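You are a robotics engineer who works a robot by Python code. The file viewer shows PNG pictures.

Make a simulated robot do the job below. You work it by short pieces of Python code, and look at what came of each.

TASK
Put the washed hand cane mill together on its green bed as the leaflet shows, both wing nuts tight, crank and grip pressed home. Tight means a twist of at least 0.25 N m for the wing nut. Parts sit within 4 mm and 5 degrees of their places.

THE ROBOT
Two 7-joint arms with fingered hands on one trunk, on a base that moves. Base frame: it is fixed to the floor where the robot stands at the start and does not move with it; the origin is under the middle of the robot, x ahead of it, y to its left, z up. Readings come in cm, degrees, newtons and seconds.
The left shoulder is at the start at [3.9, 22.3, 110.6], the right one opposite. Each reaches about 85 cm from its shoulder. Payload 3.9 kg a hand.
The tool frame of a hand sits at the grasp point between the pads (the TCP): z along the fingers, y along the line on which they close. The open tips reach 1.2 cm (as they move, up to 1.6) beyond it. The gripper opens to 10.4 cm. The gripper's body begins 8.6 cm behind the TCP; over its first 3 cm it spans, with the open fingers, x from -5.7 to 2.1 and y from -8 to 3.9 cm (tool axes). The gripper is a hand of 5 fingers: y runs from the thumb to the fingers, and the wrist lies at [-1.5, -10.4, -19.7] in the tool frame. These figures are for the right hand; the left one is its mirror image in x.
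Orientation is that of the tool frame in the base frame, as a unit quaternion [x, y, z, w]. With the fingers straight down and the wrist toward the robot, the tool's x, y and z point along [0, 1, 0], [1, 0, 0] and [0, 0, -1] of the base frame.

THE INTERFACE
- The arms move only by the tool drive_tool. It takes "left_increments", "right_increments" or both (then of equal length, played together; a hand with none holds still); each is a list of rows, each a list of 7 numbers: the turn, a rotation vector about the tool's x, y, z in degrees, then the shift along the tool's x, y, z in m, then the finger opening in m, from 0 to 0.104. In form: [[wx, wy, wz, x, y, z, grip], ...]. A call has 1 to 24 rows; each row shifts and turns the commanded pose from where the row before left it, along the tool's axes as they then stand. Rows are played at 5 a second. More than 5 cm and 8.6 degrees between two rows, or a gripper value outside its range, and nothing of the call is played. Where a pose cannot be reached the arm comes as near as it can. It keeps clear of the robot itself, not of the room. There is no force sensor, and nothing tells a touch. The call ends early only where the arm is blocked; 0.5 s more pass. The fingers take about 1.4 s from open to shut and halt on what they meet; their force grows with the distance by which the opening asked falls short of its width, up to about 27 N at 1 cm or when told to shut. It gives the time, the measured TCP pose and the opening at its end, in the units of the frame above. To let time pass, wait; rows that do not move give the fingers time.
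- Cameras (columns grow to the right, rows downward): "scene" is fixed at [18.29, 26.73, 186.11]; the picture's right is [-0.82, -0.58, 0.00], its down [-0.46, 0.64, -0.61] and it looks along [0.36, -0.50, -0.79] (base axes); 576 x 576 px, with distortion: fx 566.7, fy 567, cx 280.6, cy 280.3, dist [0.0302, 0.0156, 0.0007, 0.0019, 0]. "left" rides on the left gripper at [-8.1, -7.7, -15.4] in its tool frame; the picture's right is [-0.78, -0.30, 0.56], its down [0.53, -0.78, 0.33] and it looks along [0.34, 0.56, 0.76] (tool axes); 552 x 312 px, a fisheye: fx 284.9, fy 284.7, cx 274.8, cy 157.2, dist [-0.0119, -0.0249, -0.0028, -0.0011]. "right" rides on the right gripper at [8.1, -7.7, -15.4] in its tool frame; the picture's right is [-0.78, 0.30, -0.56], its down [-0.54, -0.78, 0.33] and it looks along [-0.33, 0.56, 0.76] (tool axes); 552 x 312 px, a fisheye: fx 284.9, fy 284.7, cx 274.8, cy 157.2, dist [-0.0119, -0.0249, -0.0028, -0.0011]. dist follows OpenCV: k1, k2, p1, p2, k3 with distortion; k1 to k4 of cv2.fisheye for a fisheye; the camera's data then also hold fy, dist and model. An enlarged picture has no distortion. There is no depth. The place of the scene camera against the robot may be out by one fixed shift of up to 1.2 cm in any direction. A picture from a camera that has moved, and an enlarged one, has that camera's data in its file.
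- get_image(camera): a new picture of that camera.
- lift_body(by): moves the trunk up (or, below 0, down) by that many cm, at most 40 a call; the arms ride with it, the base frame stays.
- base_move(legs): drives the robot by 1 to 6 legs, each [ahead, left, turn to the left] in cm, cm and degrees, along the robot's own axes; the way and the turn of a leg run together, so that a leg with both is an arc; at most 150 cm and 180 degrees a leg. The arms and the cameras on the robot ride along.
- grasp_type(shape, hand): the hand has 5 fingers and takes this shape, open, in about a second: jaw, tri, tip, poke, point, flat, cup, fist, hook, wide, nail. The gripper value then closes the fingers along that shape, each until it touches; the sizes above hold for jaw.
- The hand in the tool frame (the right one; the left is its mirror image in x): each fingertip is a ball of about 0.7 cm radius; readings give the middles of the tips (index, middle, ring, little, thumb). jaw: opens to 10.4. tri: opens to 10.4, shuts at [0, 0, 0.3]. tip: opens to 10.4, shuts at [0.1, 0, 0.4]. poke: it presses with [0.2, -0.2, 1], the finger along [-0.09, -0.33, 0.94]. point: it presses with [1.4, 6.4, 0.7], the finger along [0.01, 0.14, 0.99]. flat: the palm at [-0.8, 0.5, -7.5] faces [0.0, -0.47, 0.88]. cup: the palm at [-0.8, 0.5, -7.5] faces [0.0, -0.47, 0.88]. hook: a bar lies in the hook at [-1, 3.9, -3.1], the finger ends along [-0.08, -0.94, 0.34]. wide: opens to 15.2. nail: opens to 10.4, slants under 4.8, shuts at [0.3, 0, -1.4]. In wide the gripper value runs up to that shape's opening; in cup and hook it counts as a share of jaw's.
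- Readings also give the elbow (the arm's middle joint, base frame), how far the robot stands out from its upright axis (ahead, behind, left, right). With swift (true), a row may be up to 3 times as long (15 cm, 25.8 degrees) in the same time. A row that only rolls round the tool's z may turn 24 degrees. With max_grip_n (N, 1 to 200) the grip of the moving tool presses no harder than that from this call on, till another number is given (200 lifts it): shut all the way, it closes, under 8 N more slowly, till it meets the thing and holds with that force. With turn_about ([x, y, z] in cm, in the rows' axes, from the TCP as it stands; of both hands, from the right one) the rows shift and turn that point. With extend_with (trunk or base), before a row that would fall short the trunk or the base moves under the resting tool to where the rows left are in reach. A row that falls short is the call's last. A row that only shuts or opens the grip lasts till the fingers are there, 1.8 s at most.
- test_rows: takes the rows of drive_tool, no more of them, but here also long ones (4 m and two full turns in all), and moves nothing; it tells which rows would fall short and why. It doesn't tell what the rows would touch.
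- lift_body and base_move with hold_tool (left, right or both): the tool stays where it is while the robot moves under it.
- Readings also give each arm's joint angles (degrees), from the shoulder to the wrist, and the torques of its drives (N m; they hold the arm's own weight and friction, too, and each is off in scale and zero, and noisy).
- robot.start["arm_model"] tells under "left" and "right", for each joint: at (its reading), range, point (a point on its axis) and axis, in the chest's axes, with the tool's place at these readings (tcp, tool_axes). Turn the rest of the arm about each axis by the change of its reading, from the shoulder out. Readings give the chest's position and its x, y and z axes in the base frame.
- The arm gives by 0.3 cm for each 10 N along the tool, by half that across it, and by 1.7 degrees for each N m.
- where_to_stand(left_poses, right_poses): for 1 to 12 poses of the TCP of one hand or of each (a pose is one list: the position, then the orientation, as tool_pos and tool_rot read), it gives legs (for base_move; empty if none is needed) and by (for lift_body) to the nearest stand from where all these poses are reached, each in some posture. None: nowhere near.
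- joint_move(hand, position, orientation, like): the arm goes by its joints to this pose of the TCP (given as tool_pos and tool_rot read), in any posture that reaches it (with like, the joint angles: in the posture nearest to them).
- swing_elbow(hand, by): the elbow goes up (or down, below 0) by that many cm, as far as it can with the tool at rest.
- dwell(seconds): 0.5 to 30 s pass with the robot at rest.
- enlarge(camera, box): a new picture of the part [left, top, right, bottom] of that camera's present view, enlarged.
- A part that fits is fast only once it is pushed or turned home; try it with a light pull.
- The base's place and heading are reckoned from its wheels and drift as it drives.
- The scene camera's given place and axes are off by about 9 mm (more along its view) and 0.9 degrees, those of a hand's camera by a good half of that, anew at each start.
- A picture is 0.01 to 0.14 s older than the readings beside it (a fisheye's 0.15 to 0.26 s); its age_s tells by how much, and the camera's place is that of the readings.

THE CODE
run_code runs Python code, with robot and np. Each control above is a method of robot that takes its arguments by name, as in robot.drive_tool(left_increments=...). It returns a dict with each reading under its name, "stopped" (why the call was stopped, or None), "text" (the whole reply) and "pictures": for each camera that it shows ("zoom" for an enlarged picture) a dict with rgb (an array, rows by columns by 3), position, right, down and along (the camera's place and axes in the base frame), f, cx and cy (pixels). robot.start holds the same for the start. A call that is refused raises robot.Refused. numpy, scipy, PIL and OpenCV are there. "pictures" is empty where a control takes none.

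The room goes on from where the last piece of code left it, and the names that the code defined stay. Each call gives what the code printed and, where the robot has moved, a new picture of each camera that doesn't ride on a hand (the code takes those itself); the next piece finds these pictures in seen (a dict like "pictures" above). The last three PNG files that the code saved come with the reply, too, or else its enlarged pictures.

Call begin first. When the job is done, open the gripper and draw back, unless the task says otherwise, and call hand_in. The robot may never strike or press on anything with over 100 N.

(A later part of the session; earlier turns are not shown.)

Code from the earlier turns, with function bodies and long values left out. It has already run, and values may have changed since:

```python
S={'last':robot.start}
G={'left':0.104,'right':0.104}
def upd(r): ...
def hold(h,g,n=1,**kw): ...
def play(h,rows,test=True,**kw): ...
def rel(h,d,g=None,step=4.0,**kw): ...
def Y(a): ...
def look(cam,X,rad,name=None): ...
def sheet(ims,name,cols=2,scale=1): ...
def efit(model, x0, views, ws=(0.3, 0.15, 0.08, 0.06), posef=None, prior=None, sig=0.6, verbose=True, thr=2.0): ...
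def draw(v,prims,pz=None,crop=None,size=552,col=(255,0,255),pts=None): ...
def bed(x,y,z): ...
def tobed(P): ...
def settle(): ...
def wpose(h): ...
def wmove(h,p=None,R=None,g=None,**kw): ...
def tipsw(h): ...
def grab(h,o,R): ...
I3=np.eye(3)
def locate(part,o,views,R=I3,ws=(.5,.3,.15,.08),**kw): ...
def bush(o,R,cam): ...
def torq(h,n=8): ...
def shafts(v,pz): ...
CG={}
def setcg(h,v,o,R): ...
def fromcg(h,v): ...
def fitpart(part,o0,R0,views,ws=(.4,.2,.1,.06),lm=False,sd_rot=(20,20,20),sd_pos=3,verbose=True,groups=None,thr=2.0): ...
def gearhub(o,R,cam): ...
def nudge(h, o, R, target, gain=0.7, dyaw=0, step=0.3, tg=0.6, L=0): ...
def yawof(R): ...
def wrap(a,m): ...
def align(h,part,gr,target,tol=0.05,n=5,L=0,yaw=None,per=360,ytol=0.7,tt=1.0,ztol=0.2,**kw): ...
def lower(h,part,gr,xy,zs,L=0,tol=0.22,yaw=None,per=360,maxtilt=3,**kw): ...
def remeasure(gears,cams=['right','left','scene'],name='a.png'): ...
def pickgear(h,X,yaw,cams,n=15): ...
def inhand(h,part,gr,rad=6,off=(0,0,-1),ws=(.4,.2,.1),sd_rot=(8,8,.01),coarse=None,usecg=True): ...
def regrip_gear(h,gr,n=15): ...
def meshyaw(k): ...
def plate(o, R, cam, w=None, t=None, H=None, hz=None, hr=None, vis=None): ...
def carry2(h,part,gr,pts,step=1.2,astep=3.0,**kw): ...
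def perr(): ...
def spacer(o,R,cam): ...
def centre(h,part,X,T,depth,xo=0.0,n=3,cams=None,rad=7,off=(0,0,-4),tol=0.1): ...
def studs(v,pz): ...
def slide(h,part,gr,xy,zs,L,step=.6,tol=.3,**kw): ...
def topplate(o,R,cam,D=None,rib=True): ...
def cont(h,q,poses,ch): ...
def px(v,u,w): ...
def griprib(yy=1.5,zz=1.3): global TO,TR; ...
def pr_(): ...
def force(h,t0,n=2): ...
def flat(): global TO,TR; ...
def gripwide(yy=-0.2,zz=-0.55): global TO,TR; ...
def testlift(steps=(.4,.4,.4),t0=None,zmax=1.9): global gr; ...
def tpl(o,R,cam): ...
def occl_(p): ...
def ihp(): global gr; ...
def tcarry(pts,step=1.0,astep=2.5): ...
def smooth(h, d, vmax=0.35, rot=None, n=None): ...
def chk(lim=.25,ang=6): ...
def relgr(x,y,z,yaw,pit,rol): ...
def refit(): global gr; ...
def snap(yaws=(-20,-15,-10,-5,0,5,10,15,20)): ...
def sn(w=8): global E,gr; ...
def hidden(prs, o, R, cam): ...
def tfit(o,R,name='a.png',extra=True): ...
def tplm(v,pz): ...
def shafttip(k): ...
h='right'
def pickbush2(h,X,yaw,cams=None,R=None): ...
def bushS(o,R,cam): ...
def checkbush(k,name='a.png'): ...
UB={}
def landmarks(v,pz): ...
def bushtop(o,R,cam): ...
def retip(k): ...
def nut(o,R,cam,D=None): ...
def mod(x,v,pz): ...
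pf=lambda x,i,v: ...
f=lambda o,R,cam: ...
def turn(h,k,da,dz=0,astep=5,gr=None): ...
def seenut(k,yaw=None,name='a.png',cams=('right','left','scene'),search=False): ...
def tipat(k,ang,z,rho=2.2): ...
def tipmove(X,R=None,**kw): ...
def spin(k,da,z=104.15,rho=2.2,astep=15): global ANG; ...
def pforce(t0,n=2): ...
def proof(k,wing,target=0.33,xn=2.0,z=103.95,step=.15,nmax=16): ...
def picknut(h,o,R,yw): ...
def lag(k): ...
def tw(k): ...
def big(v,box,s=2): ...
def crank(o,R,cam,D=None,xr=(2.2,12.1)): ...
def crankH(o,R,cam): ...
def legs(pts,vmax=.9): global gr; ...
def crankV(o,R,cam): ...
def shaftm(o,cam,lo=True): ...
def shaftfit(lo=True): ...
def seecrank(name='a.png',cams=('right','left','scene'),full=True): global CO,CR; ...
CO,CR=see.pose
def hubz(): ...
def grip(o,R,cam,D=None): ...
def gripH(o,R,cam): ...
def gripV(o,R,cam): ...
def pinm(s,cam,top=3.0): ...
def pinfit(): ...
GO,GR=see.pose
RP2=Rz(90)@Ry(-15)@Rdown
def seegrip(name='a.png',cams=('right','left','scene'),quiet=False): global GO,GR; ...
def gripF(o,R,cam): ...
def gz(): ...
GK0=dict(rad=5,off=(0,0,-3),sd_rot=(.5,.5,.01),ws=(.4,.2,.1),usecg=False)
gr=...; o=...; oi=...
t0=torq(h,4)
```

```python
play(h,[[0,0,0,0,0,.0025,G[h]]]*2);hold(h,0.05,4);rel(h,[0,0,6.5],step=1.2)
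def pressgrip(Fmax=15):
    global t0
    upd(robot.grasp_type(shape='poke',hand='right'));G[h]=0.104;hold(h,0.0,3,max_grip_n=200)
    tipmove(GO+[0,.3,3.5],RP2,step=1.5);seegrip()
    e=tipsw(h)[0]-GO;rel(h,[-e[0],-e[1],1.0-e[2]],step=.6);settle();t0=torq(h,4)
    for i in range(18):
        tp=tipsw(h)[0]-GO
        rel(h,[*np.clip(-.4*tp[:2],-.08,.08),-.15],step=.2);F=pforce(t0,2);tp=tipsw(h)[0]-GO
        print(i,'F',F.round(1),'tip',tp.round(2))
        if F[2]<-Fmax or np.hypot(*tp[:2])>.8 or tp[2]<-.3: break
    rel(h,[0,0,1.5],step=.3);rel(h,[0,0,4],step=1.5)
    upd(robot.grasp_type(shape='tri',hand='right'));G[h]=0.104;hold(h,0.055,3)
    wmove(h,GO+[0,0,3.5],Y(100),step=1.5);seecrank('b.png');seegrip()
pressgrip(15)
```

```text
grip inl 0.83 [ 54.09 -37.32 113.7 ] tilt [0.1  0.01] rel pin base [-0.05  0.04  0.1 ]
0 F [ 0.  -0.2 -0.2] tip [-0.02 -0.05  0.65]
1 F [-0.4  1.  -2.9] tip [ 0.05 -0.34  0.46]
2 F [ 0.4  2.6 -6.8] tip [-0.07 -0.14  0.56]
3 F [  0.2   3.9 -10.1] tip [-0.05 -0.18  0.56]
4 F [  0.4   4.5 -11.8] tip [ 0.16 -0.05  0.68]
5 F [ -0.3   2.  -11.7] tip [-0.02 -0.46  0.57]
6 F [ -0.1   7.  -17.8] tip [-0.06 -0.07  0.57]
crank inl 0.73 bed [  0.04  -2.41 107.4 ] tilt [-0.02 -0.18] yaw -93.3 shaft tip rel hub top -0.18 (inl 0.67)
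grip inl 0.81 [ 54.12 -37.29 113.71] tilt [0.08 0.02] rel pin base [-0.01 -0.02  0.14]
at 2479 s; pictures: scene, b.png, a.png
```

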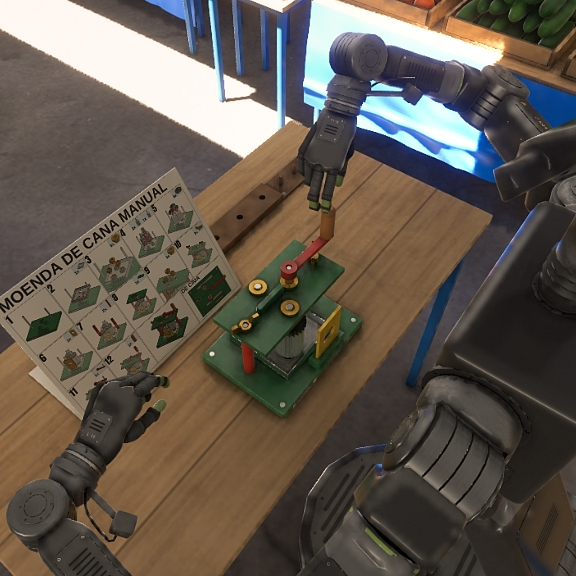

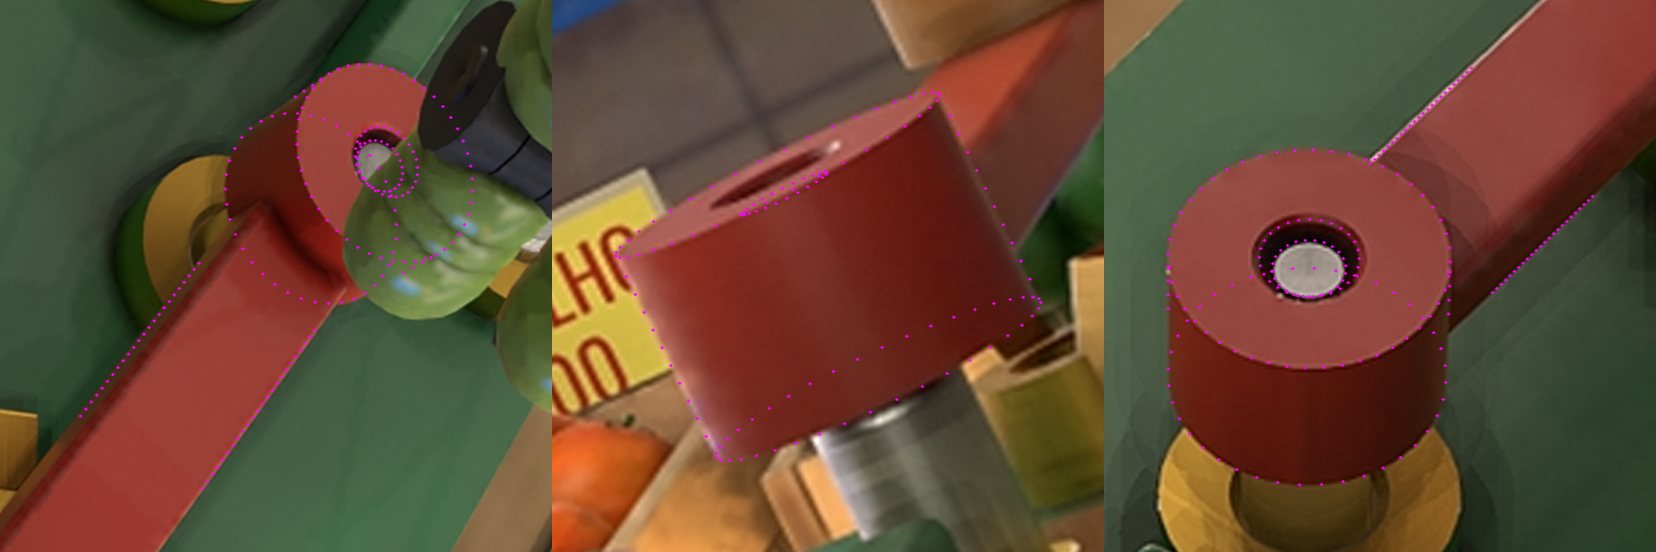

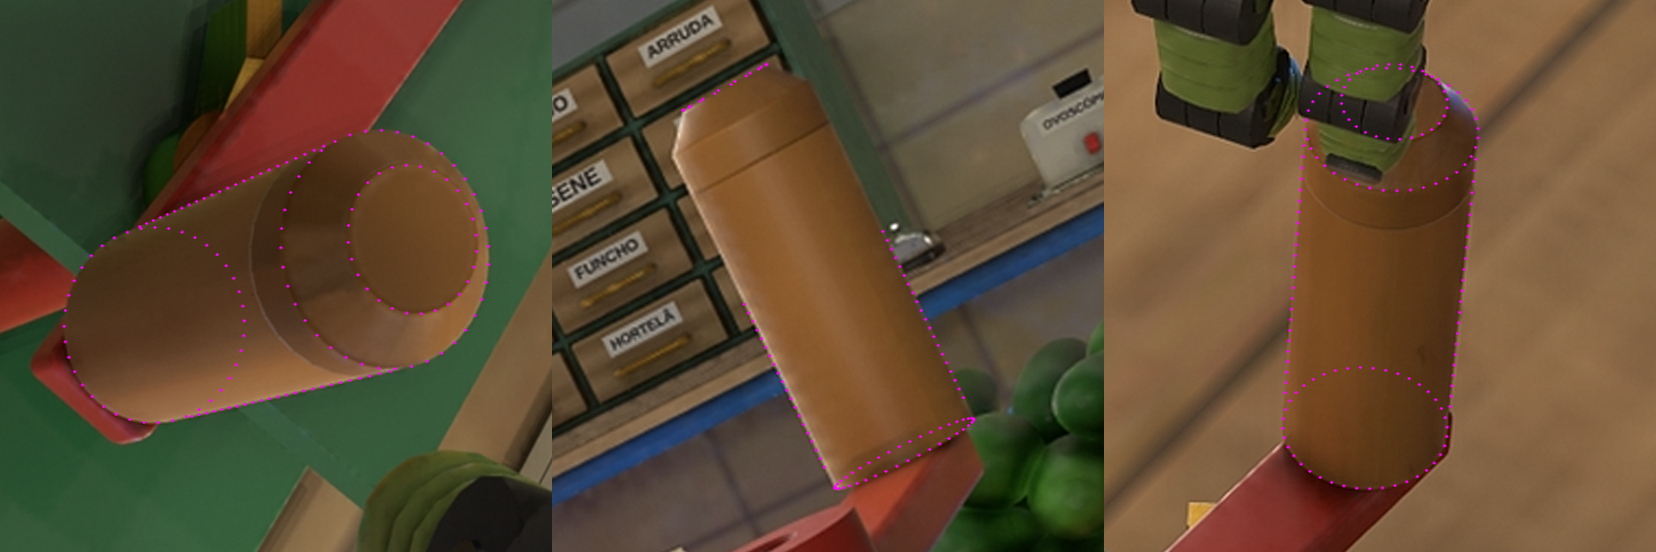

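```python
def pulltest():
    global t0,gr
    CG.pop(h,None)
    gr,oi,inl=inhand(h,grip,grab(h,GO,I3),**GK0);o,R=inhand.pose
    for i in range(3):
        p,T=wpose(h);e=oi-[0,0.05,-2.2]
        if i and np.abs(e[:2]).max()<.1: break
        rel(h,T@e*(1 if i==0 else .7),step=.7);gr,oi,inl=inhand(h,grip,grab(h,o,I3),**GK0);o,R=inhand.pose
    t0=torq(h,4)
    hold(h,0.034,3,max_grip_n=1);hold(h,0.024,3);hold(h,0.017,3);upd(robot.dwell(seconds=1.5));print(S['last']['right_grip_width'],pforce(t0,2),wpose(h)[0]-GO)
    v0=look('left',GO+[0,0,-6],3)
    for i in range(6):
        play(h,[[0,0,0,0,0,-.001,G[h]]]);F=pforce(t0,2)
        print(i,'F',F.round(1),S['last']['right_grip_width'],wpose(h)[0]-GO)
        if F[2]>2.8: break
    sheet([draw(v0,[]),draw(look('left',GO+[0,0,-6],3),[]),draw(look('right',GO-[0,0,4],5),[])],'a.png',3)
pulltest()
```

```text
t 2479.8 w 5.53 inl 0.90 in hand [ 0.01 -0.11  3.35] axis [0.07 0.15]
  t 2482.3 w 5.53 inl 0.86 in hand [ 0.04 -0.05 -2.19] axis [0.15 0.08]
  t 2483.2 w 5.53 inl 0.86 in hand [ 0.04 -0.04 -2.16] axis [0.13 0.08]
2.03 [-0.33  0.67  0.46] [ 0.12 -0.13 -1.97]
0 F [-0.1  0.7  0.9] 2.02 [ 0.09 -0.16 -2.  ]
1 F [-0.6  0.1  1.3] 2.02 [ 0.03 -0.19 -2.  ]
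2 F [-0.3  0.7  0.9] 2.02 [ 0.07 -0.15 -1.89]
3 F [-0.2  0.6  1.4] 2.02 [ 0.05 -0.12 -1.68]
4 F [-0.1  1.   0.6] 2.02 [ 0.02 -0.14 -1.62]
5 F [-0.5  0.7  0.6] 2.02 [ 0.03 -0.21 -1.48]
at 2500 s; pictures: scene, a.png
```

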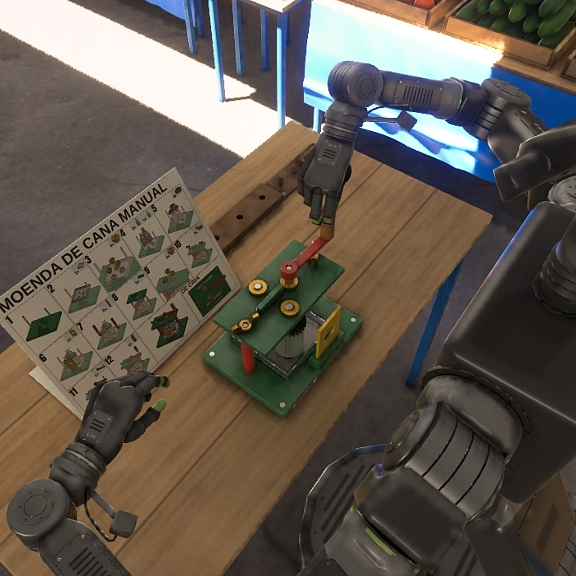

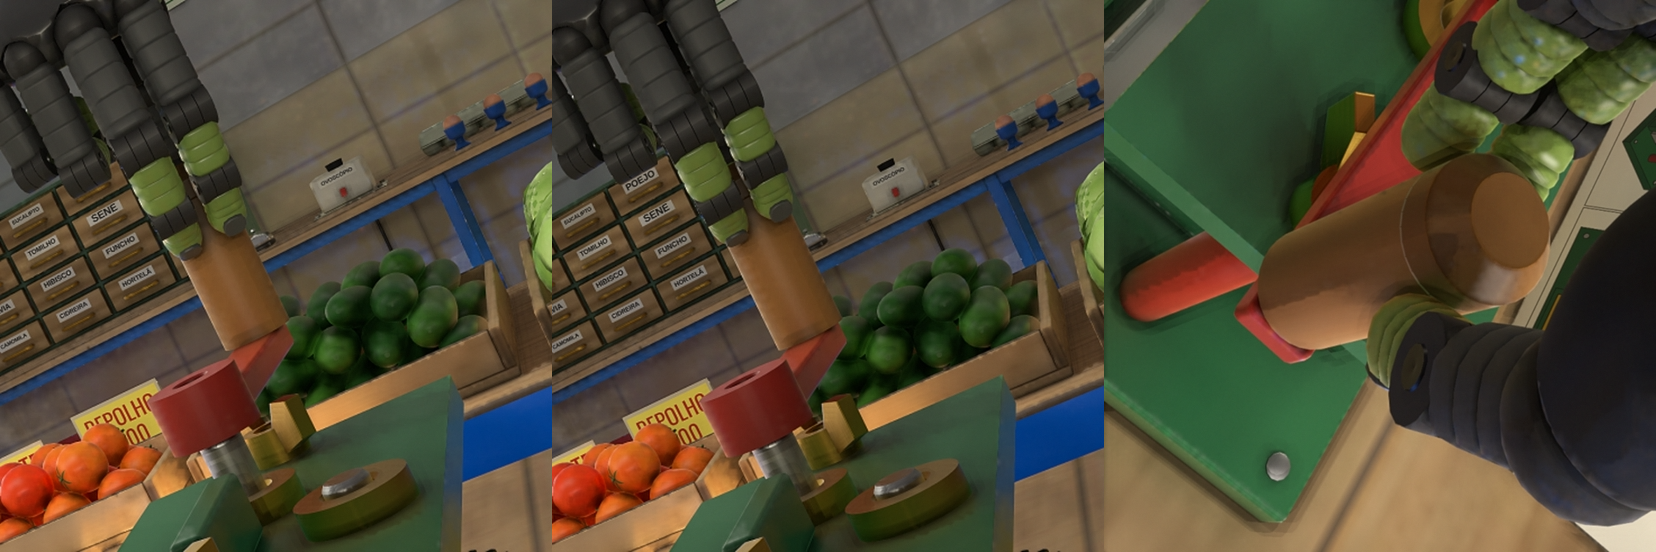

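```python
hold(h,0.017,3,max_grip_n=2.5);upd(robot.dwell(seconds=1.0));print(S['last']['right_grip_width'],pforce(t0,2))
for i in range(5):
    play(h,[[0,0,0,0,0,-.0008,G[h]]]);F=pforce(t0,2)
    print(i,'F',F.round(1),S['last']['right_grip_width'],wpose(h)[0]-GO)
    if F[2]>2.6: break
v1=look('left',GO+[0,0,-6],3);print(pforce(t0,4))
hold(h,0.055,5,max_grip_n=200);rel(h,[0,0,6],step=1.2)
sheet([draw(v1,[]),draw(look('left',GO+[0,0,-6],3),[])],'a.png',3)
```

```text
2.21 [-0.03  0.23  1.16]
0 F [-0.3  0.7  1.1] 2.21 [ 0.03 -0.21 -1.5 ]
1 F [-0.   0.3  2.3] 2.21 [ 0.05 -0.2  -1.44]
2 F [ 0.2 -0.1  1.4] 2.21 [-0.06 -0.27 -1.29]
3 F [ 0.3 -0.3  2. ] 2.21 [ 0.14 -0.19 -1.2 ]
4 F [ 0.2 -0.8  2.8] 2.21 [ 0.01 -0.26 -1.21]
[ 0.04 -0.47  2.67]
at 2516 s; pictures: scene, a.png
```

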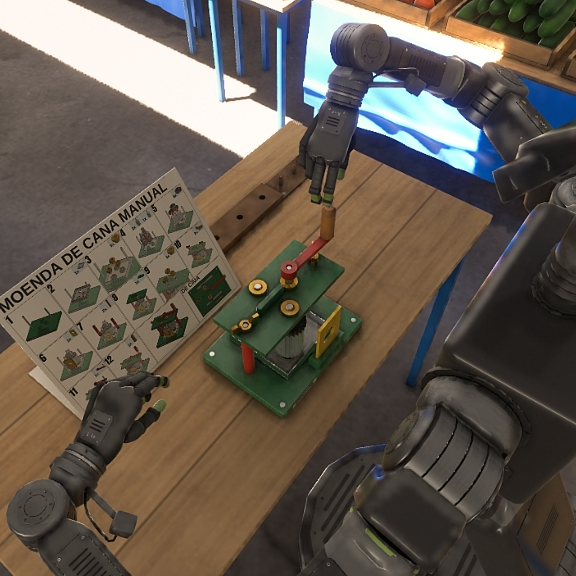

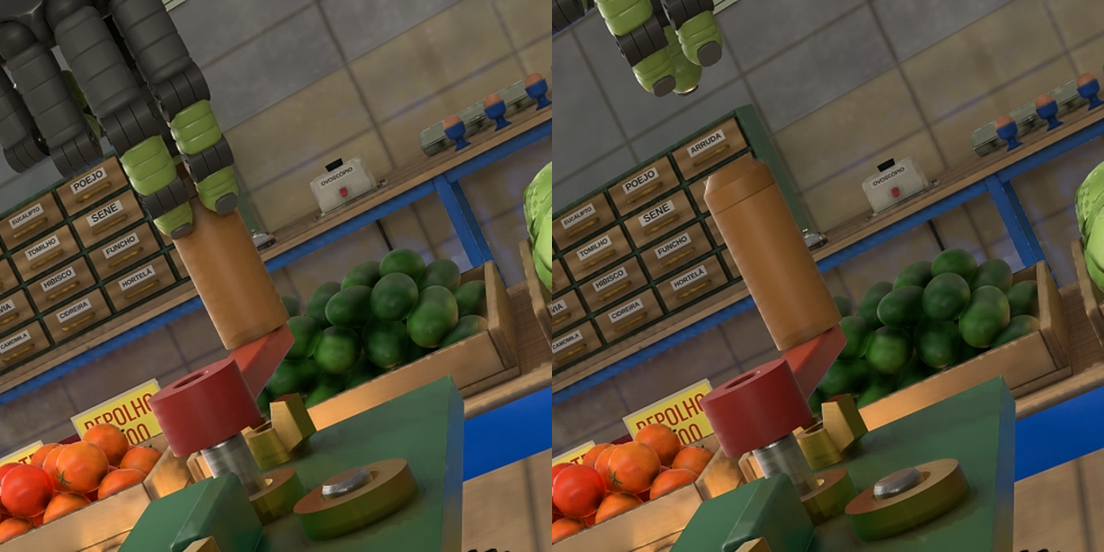

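```python
wmove(h,[56,-38,122],Y(80),step=2)
wmove(h,[60,-22,121],Y(60),step=2.5)
seecrank('c.png');seegrip('c.png')
for k,y in ((0,71.6),(1,-56.6)): seenut(k,y,name='c.png',cams=('right','scene'))
print({k:v for k,v in UB.items()} if isinstance(UB,dict) else UB)
for k in (UB.keys() if isinstance(UB,dict) else range(3)):
    u=UB[k];u=u[0] if isinstance(u,tuple) else u
    if np.linalg.norm(u[:2]-CO[:2])<1: continue
    a=[look(c,u,3) for c in ('right','scene')];o,R=locate(bush,u,a,verbose=False);print('bush',k,o,o-u,'inl %.2f'%efit.inl)
sheet([draw(look('scene',bed(0,0,98),16),[]),draw(look('left',bed(0,0,98),16),[]),draw(look('right',bed(0,0,98),16),[])],'a.png',3)
```

```text
crank inl 0.78 bed [  0.04  -2.41 107.41] tilt [0.11 0.42] yaw -94.0 shaft tip rel hub top -0.23 (inl 0.71)
grip inl 0.80 [ 54.04 -37.25 113.73] tilt [0.09 0.02] rel pin base [0.06 0.02 0.03]
nut 0 inl 0.87 bed [  0.    10.07 103.68] yaw 71.8 gap 0.03
nut 1 inl 0.74 bed [  0.04 -10.02 103.63] yaw -56.6 gap -0.02
{2: array([ 54.77, -26.24, 103.28]), 0: array([ 51.12, -21.44, 103.28]), 1: array([ 58.55, -21.68, 103.27])}
bush 0 [ 51.11 -21.45 103.27] [-0.   -0.01 -0.01] inl 0.86
bush 1 [ 58.54 -21.71 103.23] [-0.01 -0.03 -0.04] inl 0.94
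at 2522 s; pictures: scene, c.png, a.png
```

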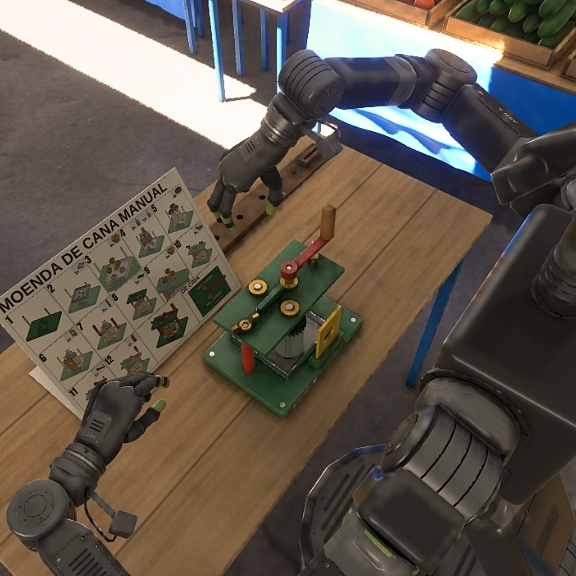

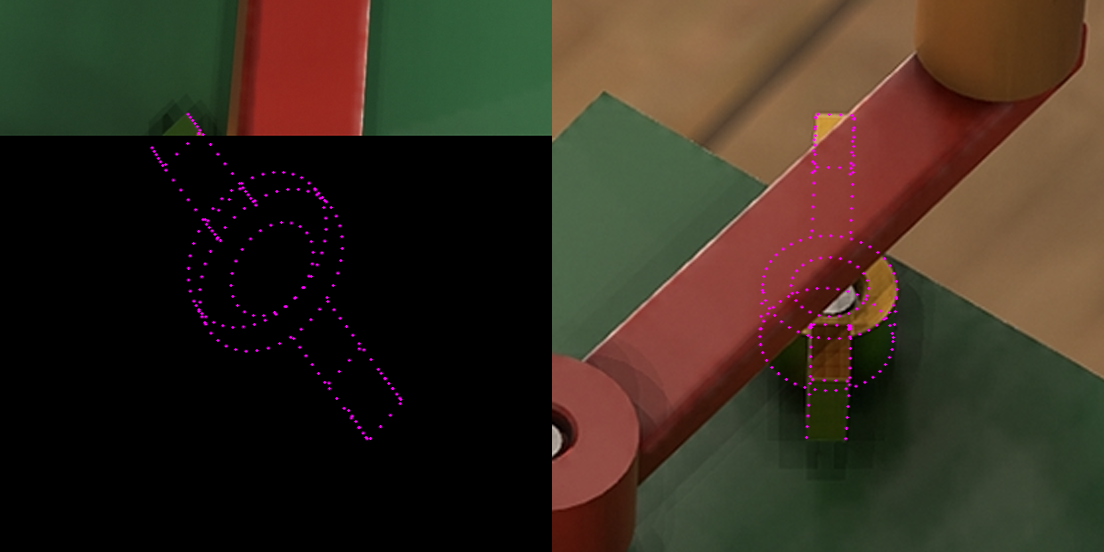

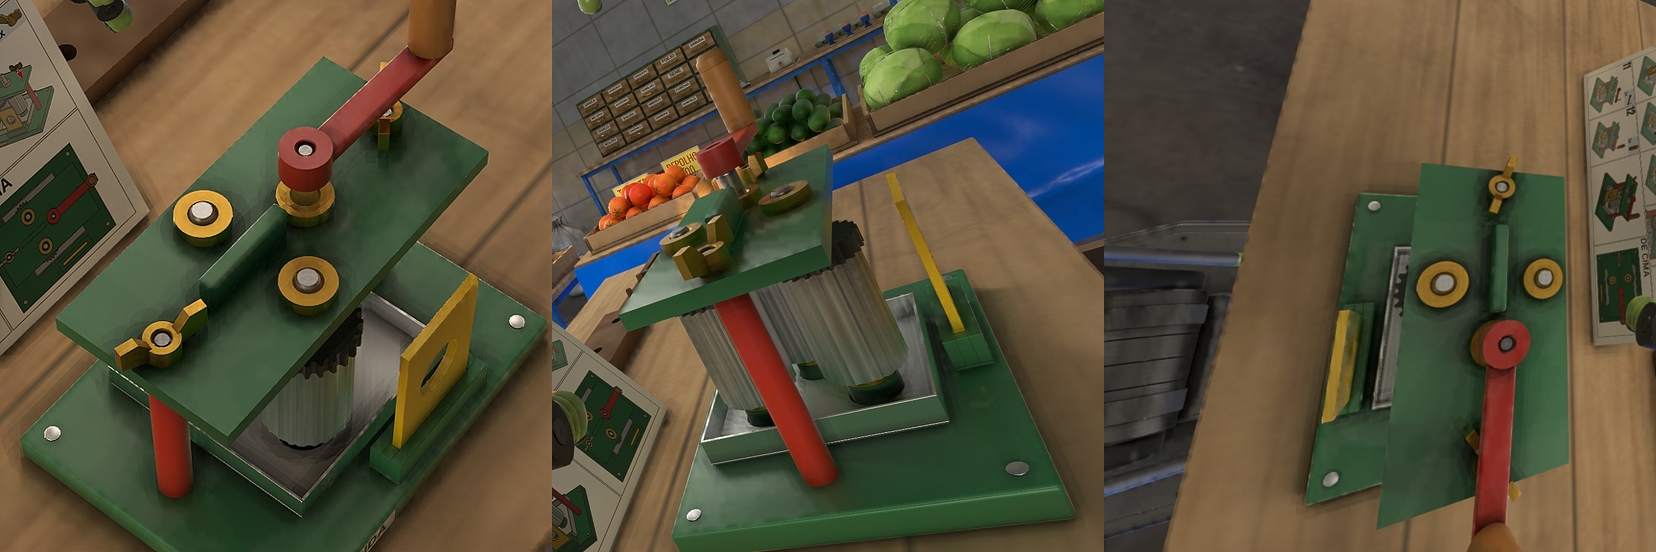

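```python
wmove(h,[55,-36,122],Y(85),step=2.5)
upd(robot.grasp_type(shape='poke',hand='right'));G[h]=0.104;hold(h,0.0,3,max_grip_n=200)
tipmove(GO+[-2.9,.3,4],RP2,step=1.5);seegrip('c.png');print(tobed(GO)[0])
e=GO+[-2.7,0,-1.1]-tipsw(h)[0];rel(h,e,step=.8);settle();print(tipsw(h)[0]-GO);t0=torq(h,3)
for i in range(12):
    rel(h,[.13,0,0],step=.2);F=pforce(t0,1);d=gz();bx=tobed(GO)[0][0]+d[1]
    print(i,'F',F.round(1),'tip',(tipsw(h)[0]-GO).round(2),'dz,dx',d,'bed x %.2f'%bx)
    if bx>-.08 or np.linalg.norm(F)>4: break
rel(h,[-1,0,0],step=.4);rel(h,[0,0,6],step=1.5);seegrip();print(tobed(GO)[0])
```

```text
grip inl 0.80 [ 54.05 -37.27 113.72] tilt [0.02 0.04] rel pin base [ 0.08 -0.    0.02]
[ -0.35 -13.57 113.72]
[-2.57  0.02 -1.17]
0 F [0.  0.1 0.3] tip [-2.42  0.01 -1.23] dz,dx [-0.01 -0.02] bed x -0.37
1 F [ 0.6 -0.6  0.2] tip [-2.23  0.   -1.27] dz,dx [-0.01 -0.02] bed x -0.37
2 F [ 0.2 -0.2  0.2] tip [-2.19  0.04 -1.37] dz,dx [-0.   -0.01] bed x -0.36
3 F [-0.1  0.   0.5] tip [-2.    0.1  -1.27] dz,dx [-0.01 -0.01] bed x -0.36
4 F [ 0.3 -0.7  0.5] tip [-1.83  0.04 -1.18] dz,dx [-0.   -0.01] bed x -0.36
5 F [ 0.2 -0.   0.5] tip [-1.58  0.89 -1.29] dz,dx [-0.01  0.04] bed x -0.31
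6 F [ 0.  -0.   0.3] tip [-1.48  0.89 -1.23] dz,dx [-0.08  0.02] bed x -0.33
7 F [ 0.5 -0.   0. ] tip [-1.33  0.83 -1.36] dz,dx [-0.02  0.08] bed x -0.27
8 F [ 0.2 -0.3  0.7] tip [-1.11  0.87 -1.19] dz,dx [-0.02  0.23] bed x -0.12
9 F [ 0.3 -0.2  0.5] tip [-0.98  0.81 -1.24] dz,dx [-0.03  0.33] bed x -0.02
grip inl 0.80 [ 54.4  -37.32 113.72] tilt [0.06 0.04] rel pin base [ 0.42 -0.06  0.02]
[ -0.01 -13.61 113.72]
at 2547 s; pictures: scene, c.png, a.png
```

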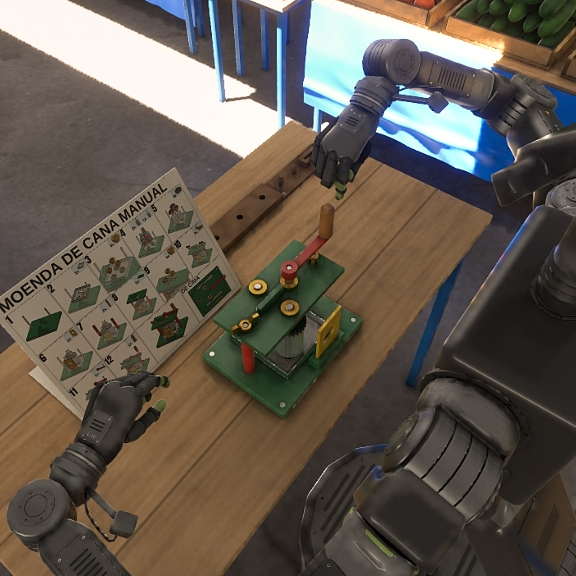

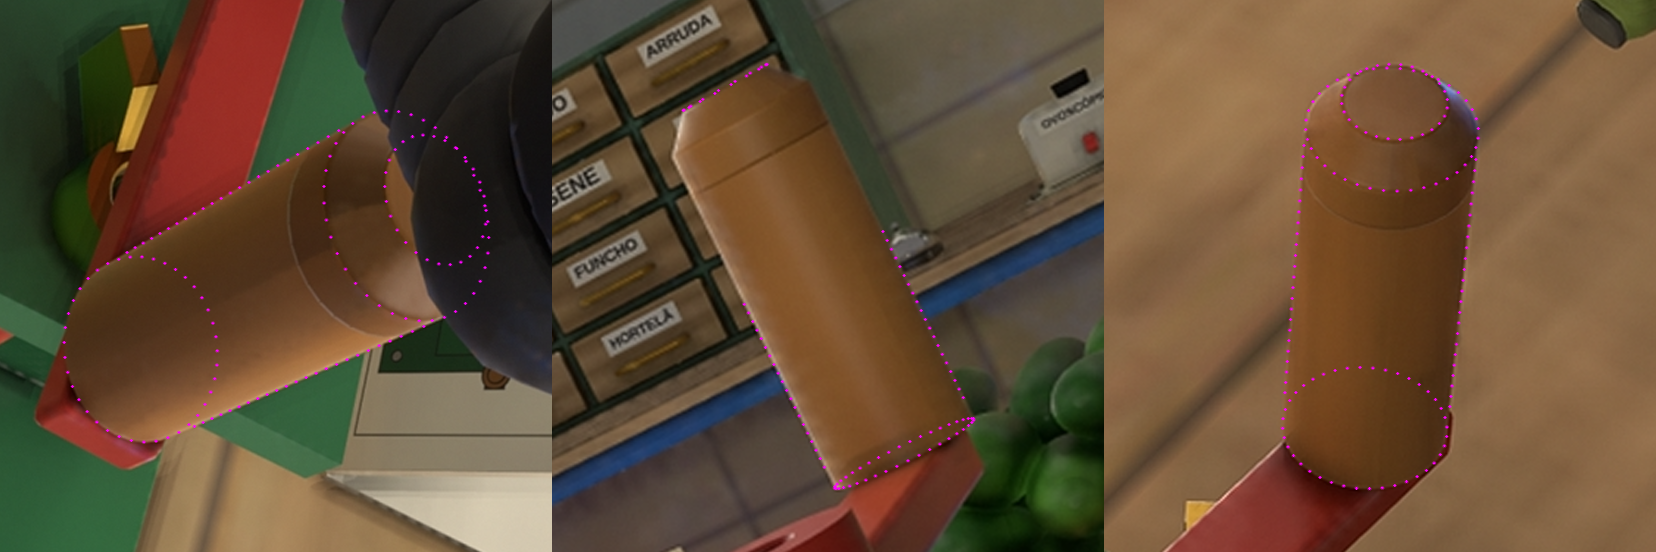

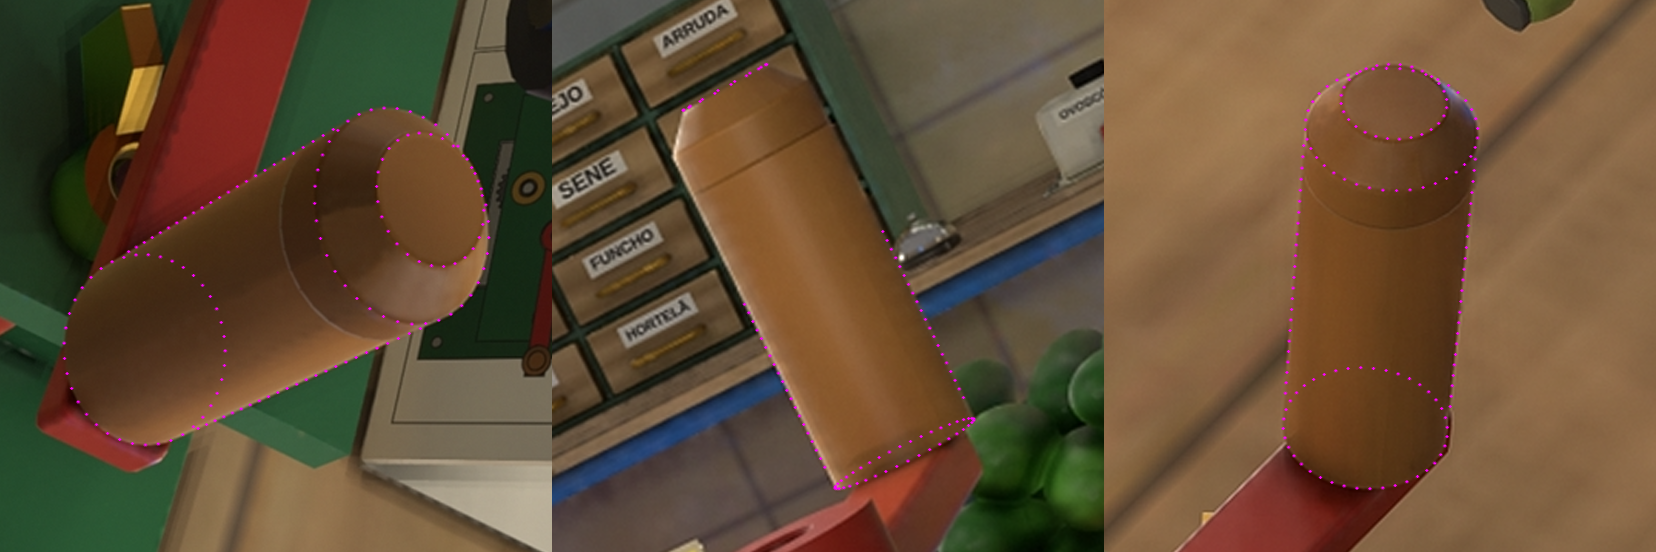

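```python
seecrank('c.png')
rel(h,[0,0,2],step=1.5);wmove(h,[50,-58,120],Y(85),step=3)
upd(robot.grasp_type(shape='jaw',hand='right'));G['right']=0.104
pl,Tl=wpose('left');print(pl)
wmove('left',pl+[-5,7,5],Tl,step=2.5)
upd(robot.grasp_type(shape='jaw',hand='left'));G['left']=0.104
upd(robot.dwell(seconds=3))
print(wpose('left')[0],wpose('right')[0],S['last']['left_grip_width'],S['last']['right_grip_width'])
a=[look('scene',CO,5),look('left',CO,8)];o,R=locate(crankV,CO,a[:1],R=CR,verbose=False,sd_pos=.1);print(o-CO,efit.inl)
sheet([draw(look('scene',bed(0,-2,100),17),[]),draw(look('left',bed(0,-2,100),18),[]),draw(look('scene',np.array([78,-40,88.]),22),[])],'a.png',3)
```

```text
crank inl 0.75 bed [  0.02  -2.45 107.4 ] tilt [-0.14  0.02] yaw -92.0 shaft tip rel hub top -0.22 (inl 0.73)
[ 55.56   5.31 107.76]
[ 50.8   12.37 112.8 ] [ 50.04 -57.9  120.15] 10.35 9.85
[-0.03  0.01 -0.01] 0.8145695364238411
at 2558 s; pictures: scene, c.png, a.png
```

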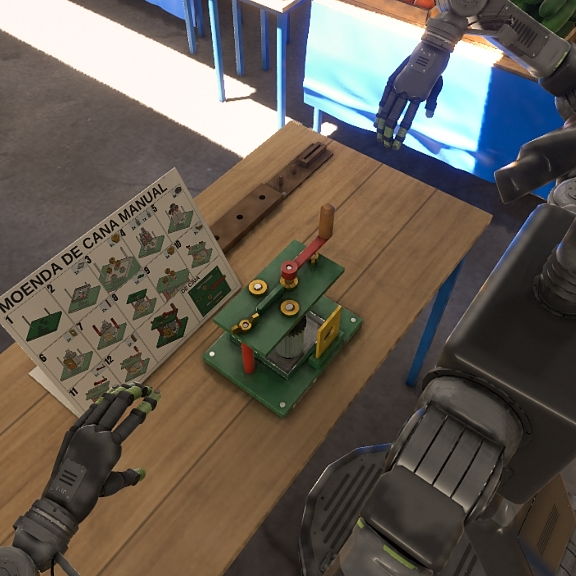

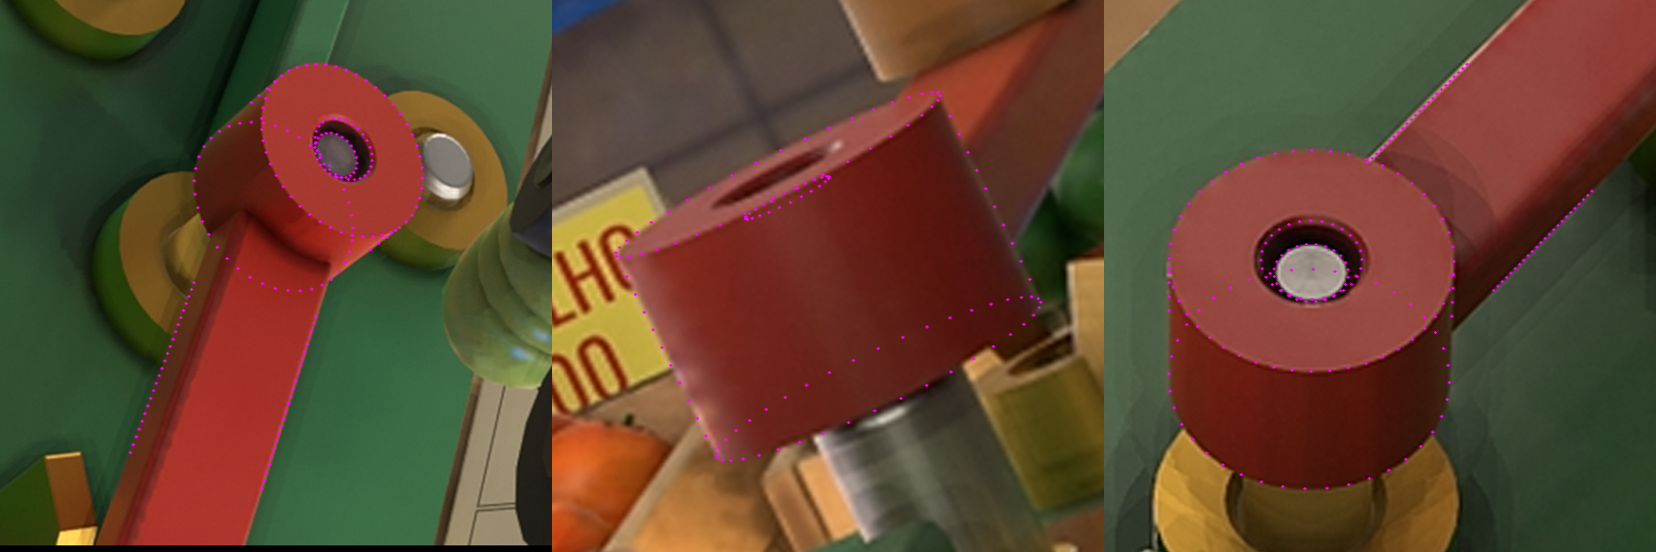

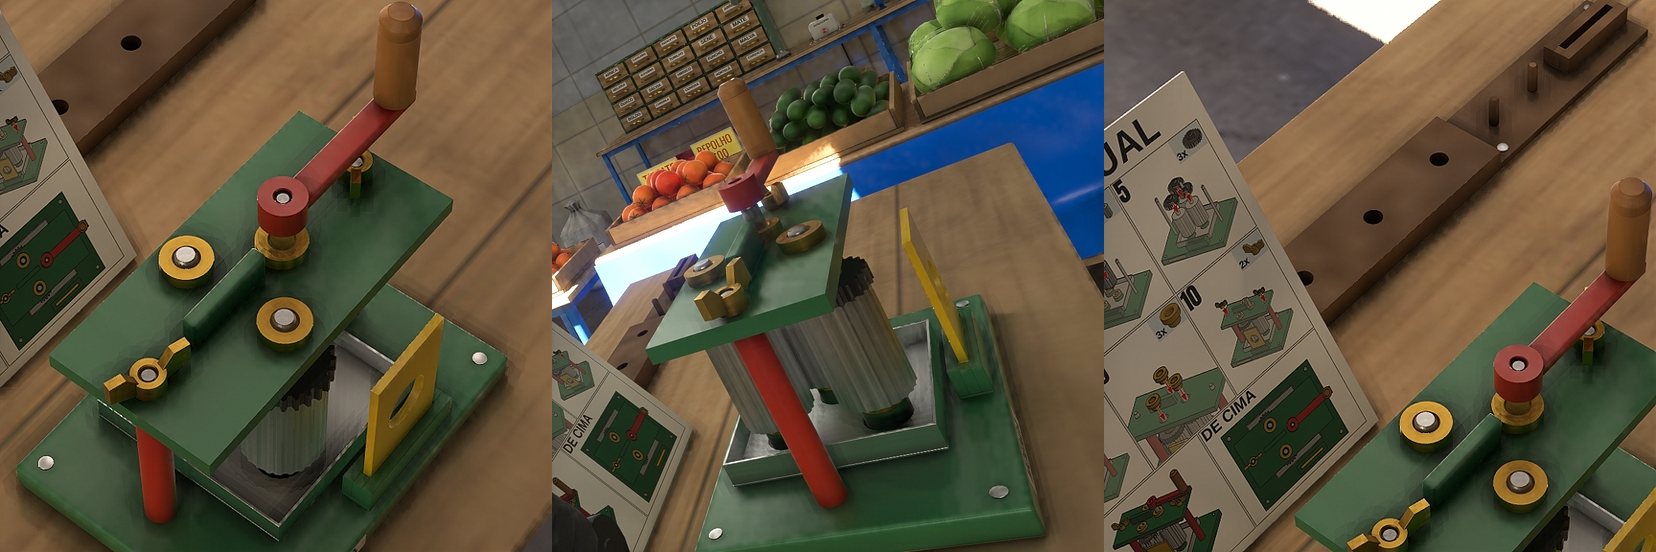

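Request:
hand_in()

```text
Handed in.
```

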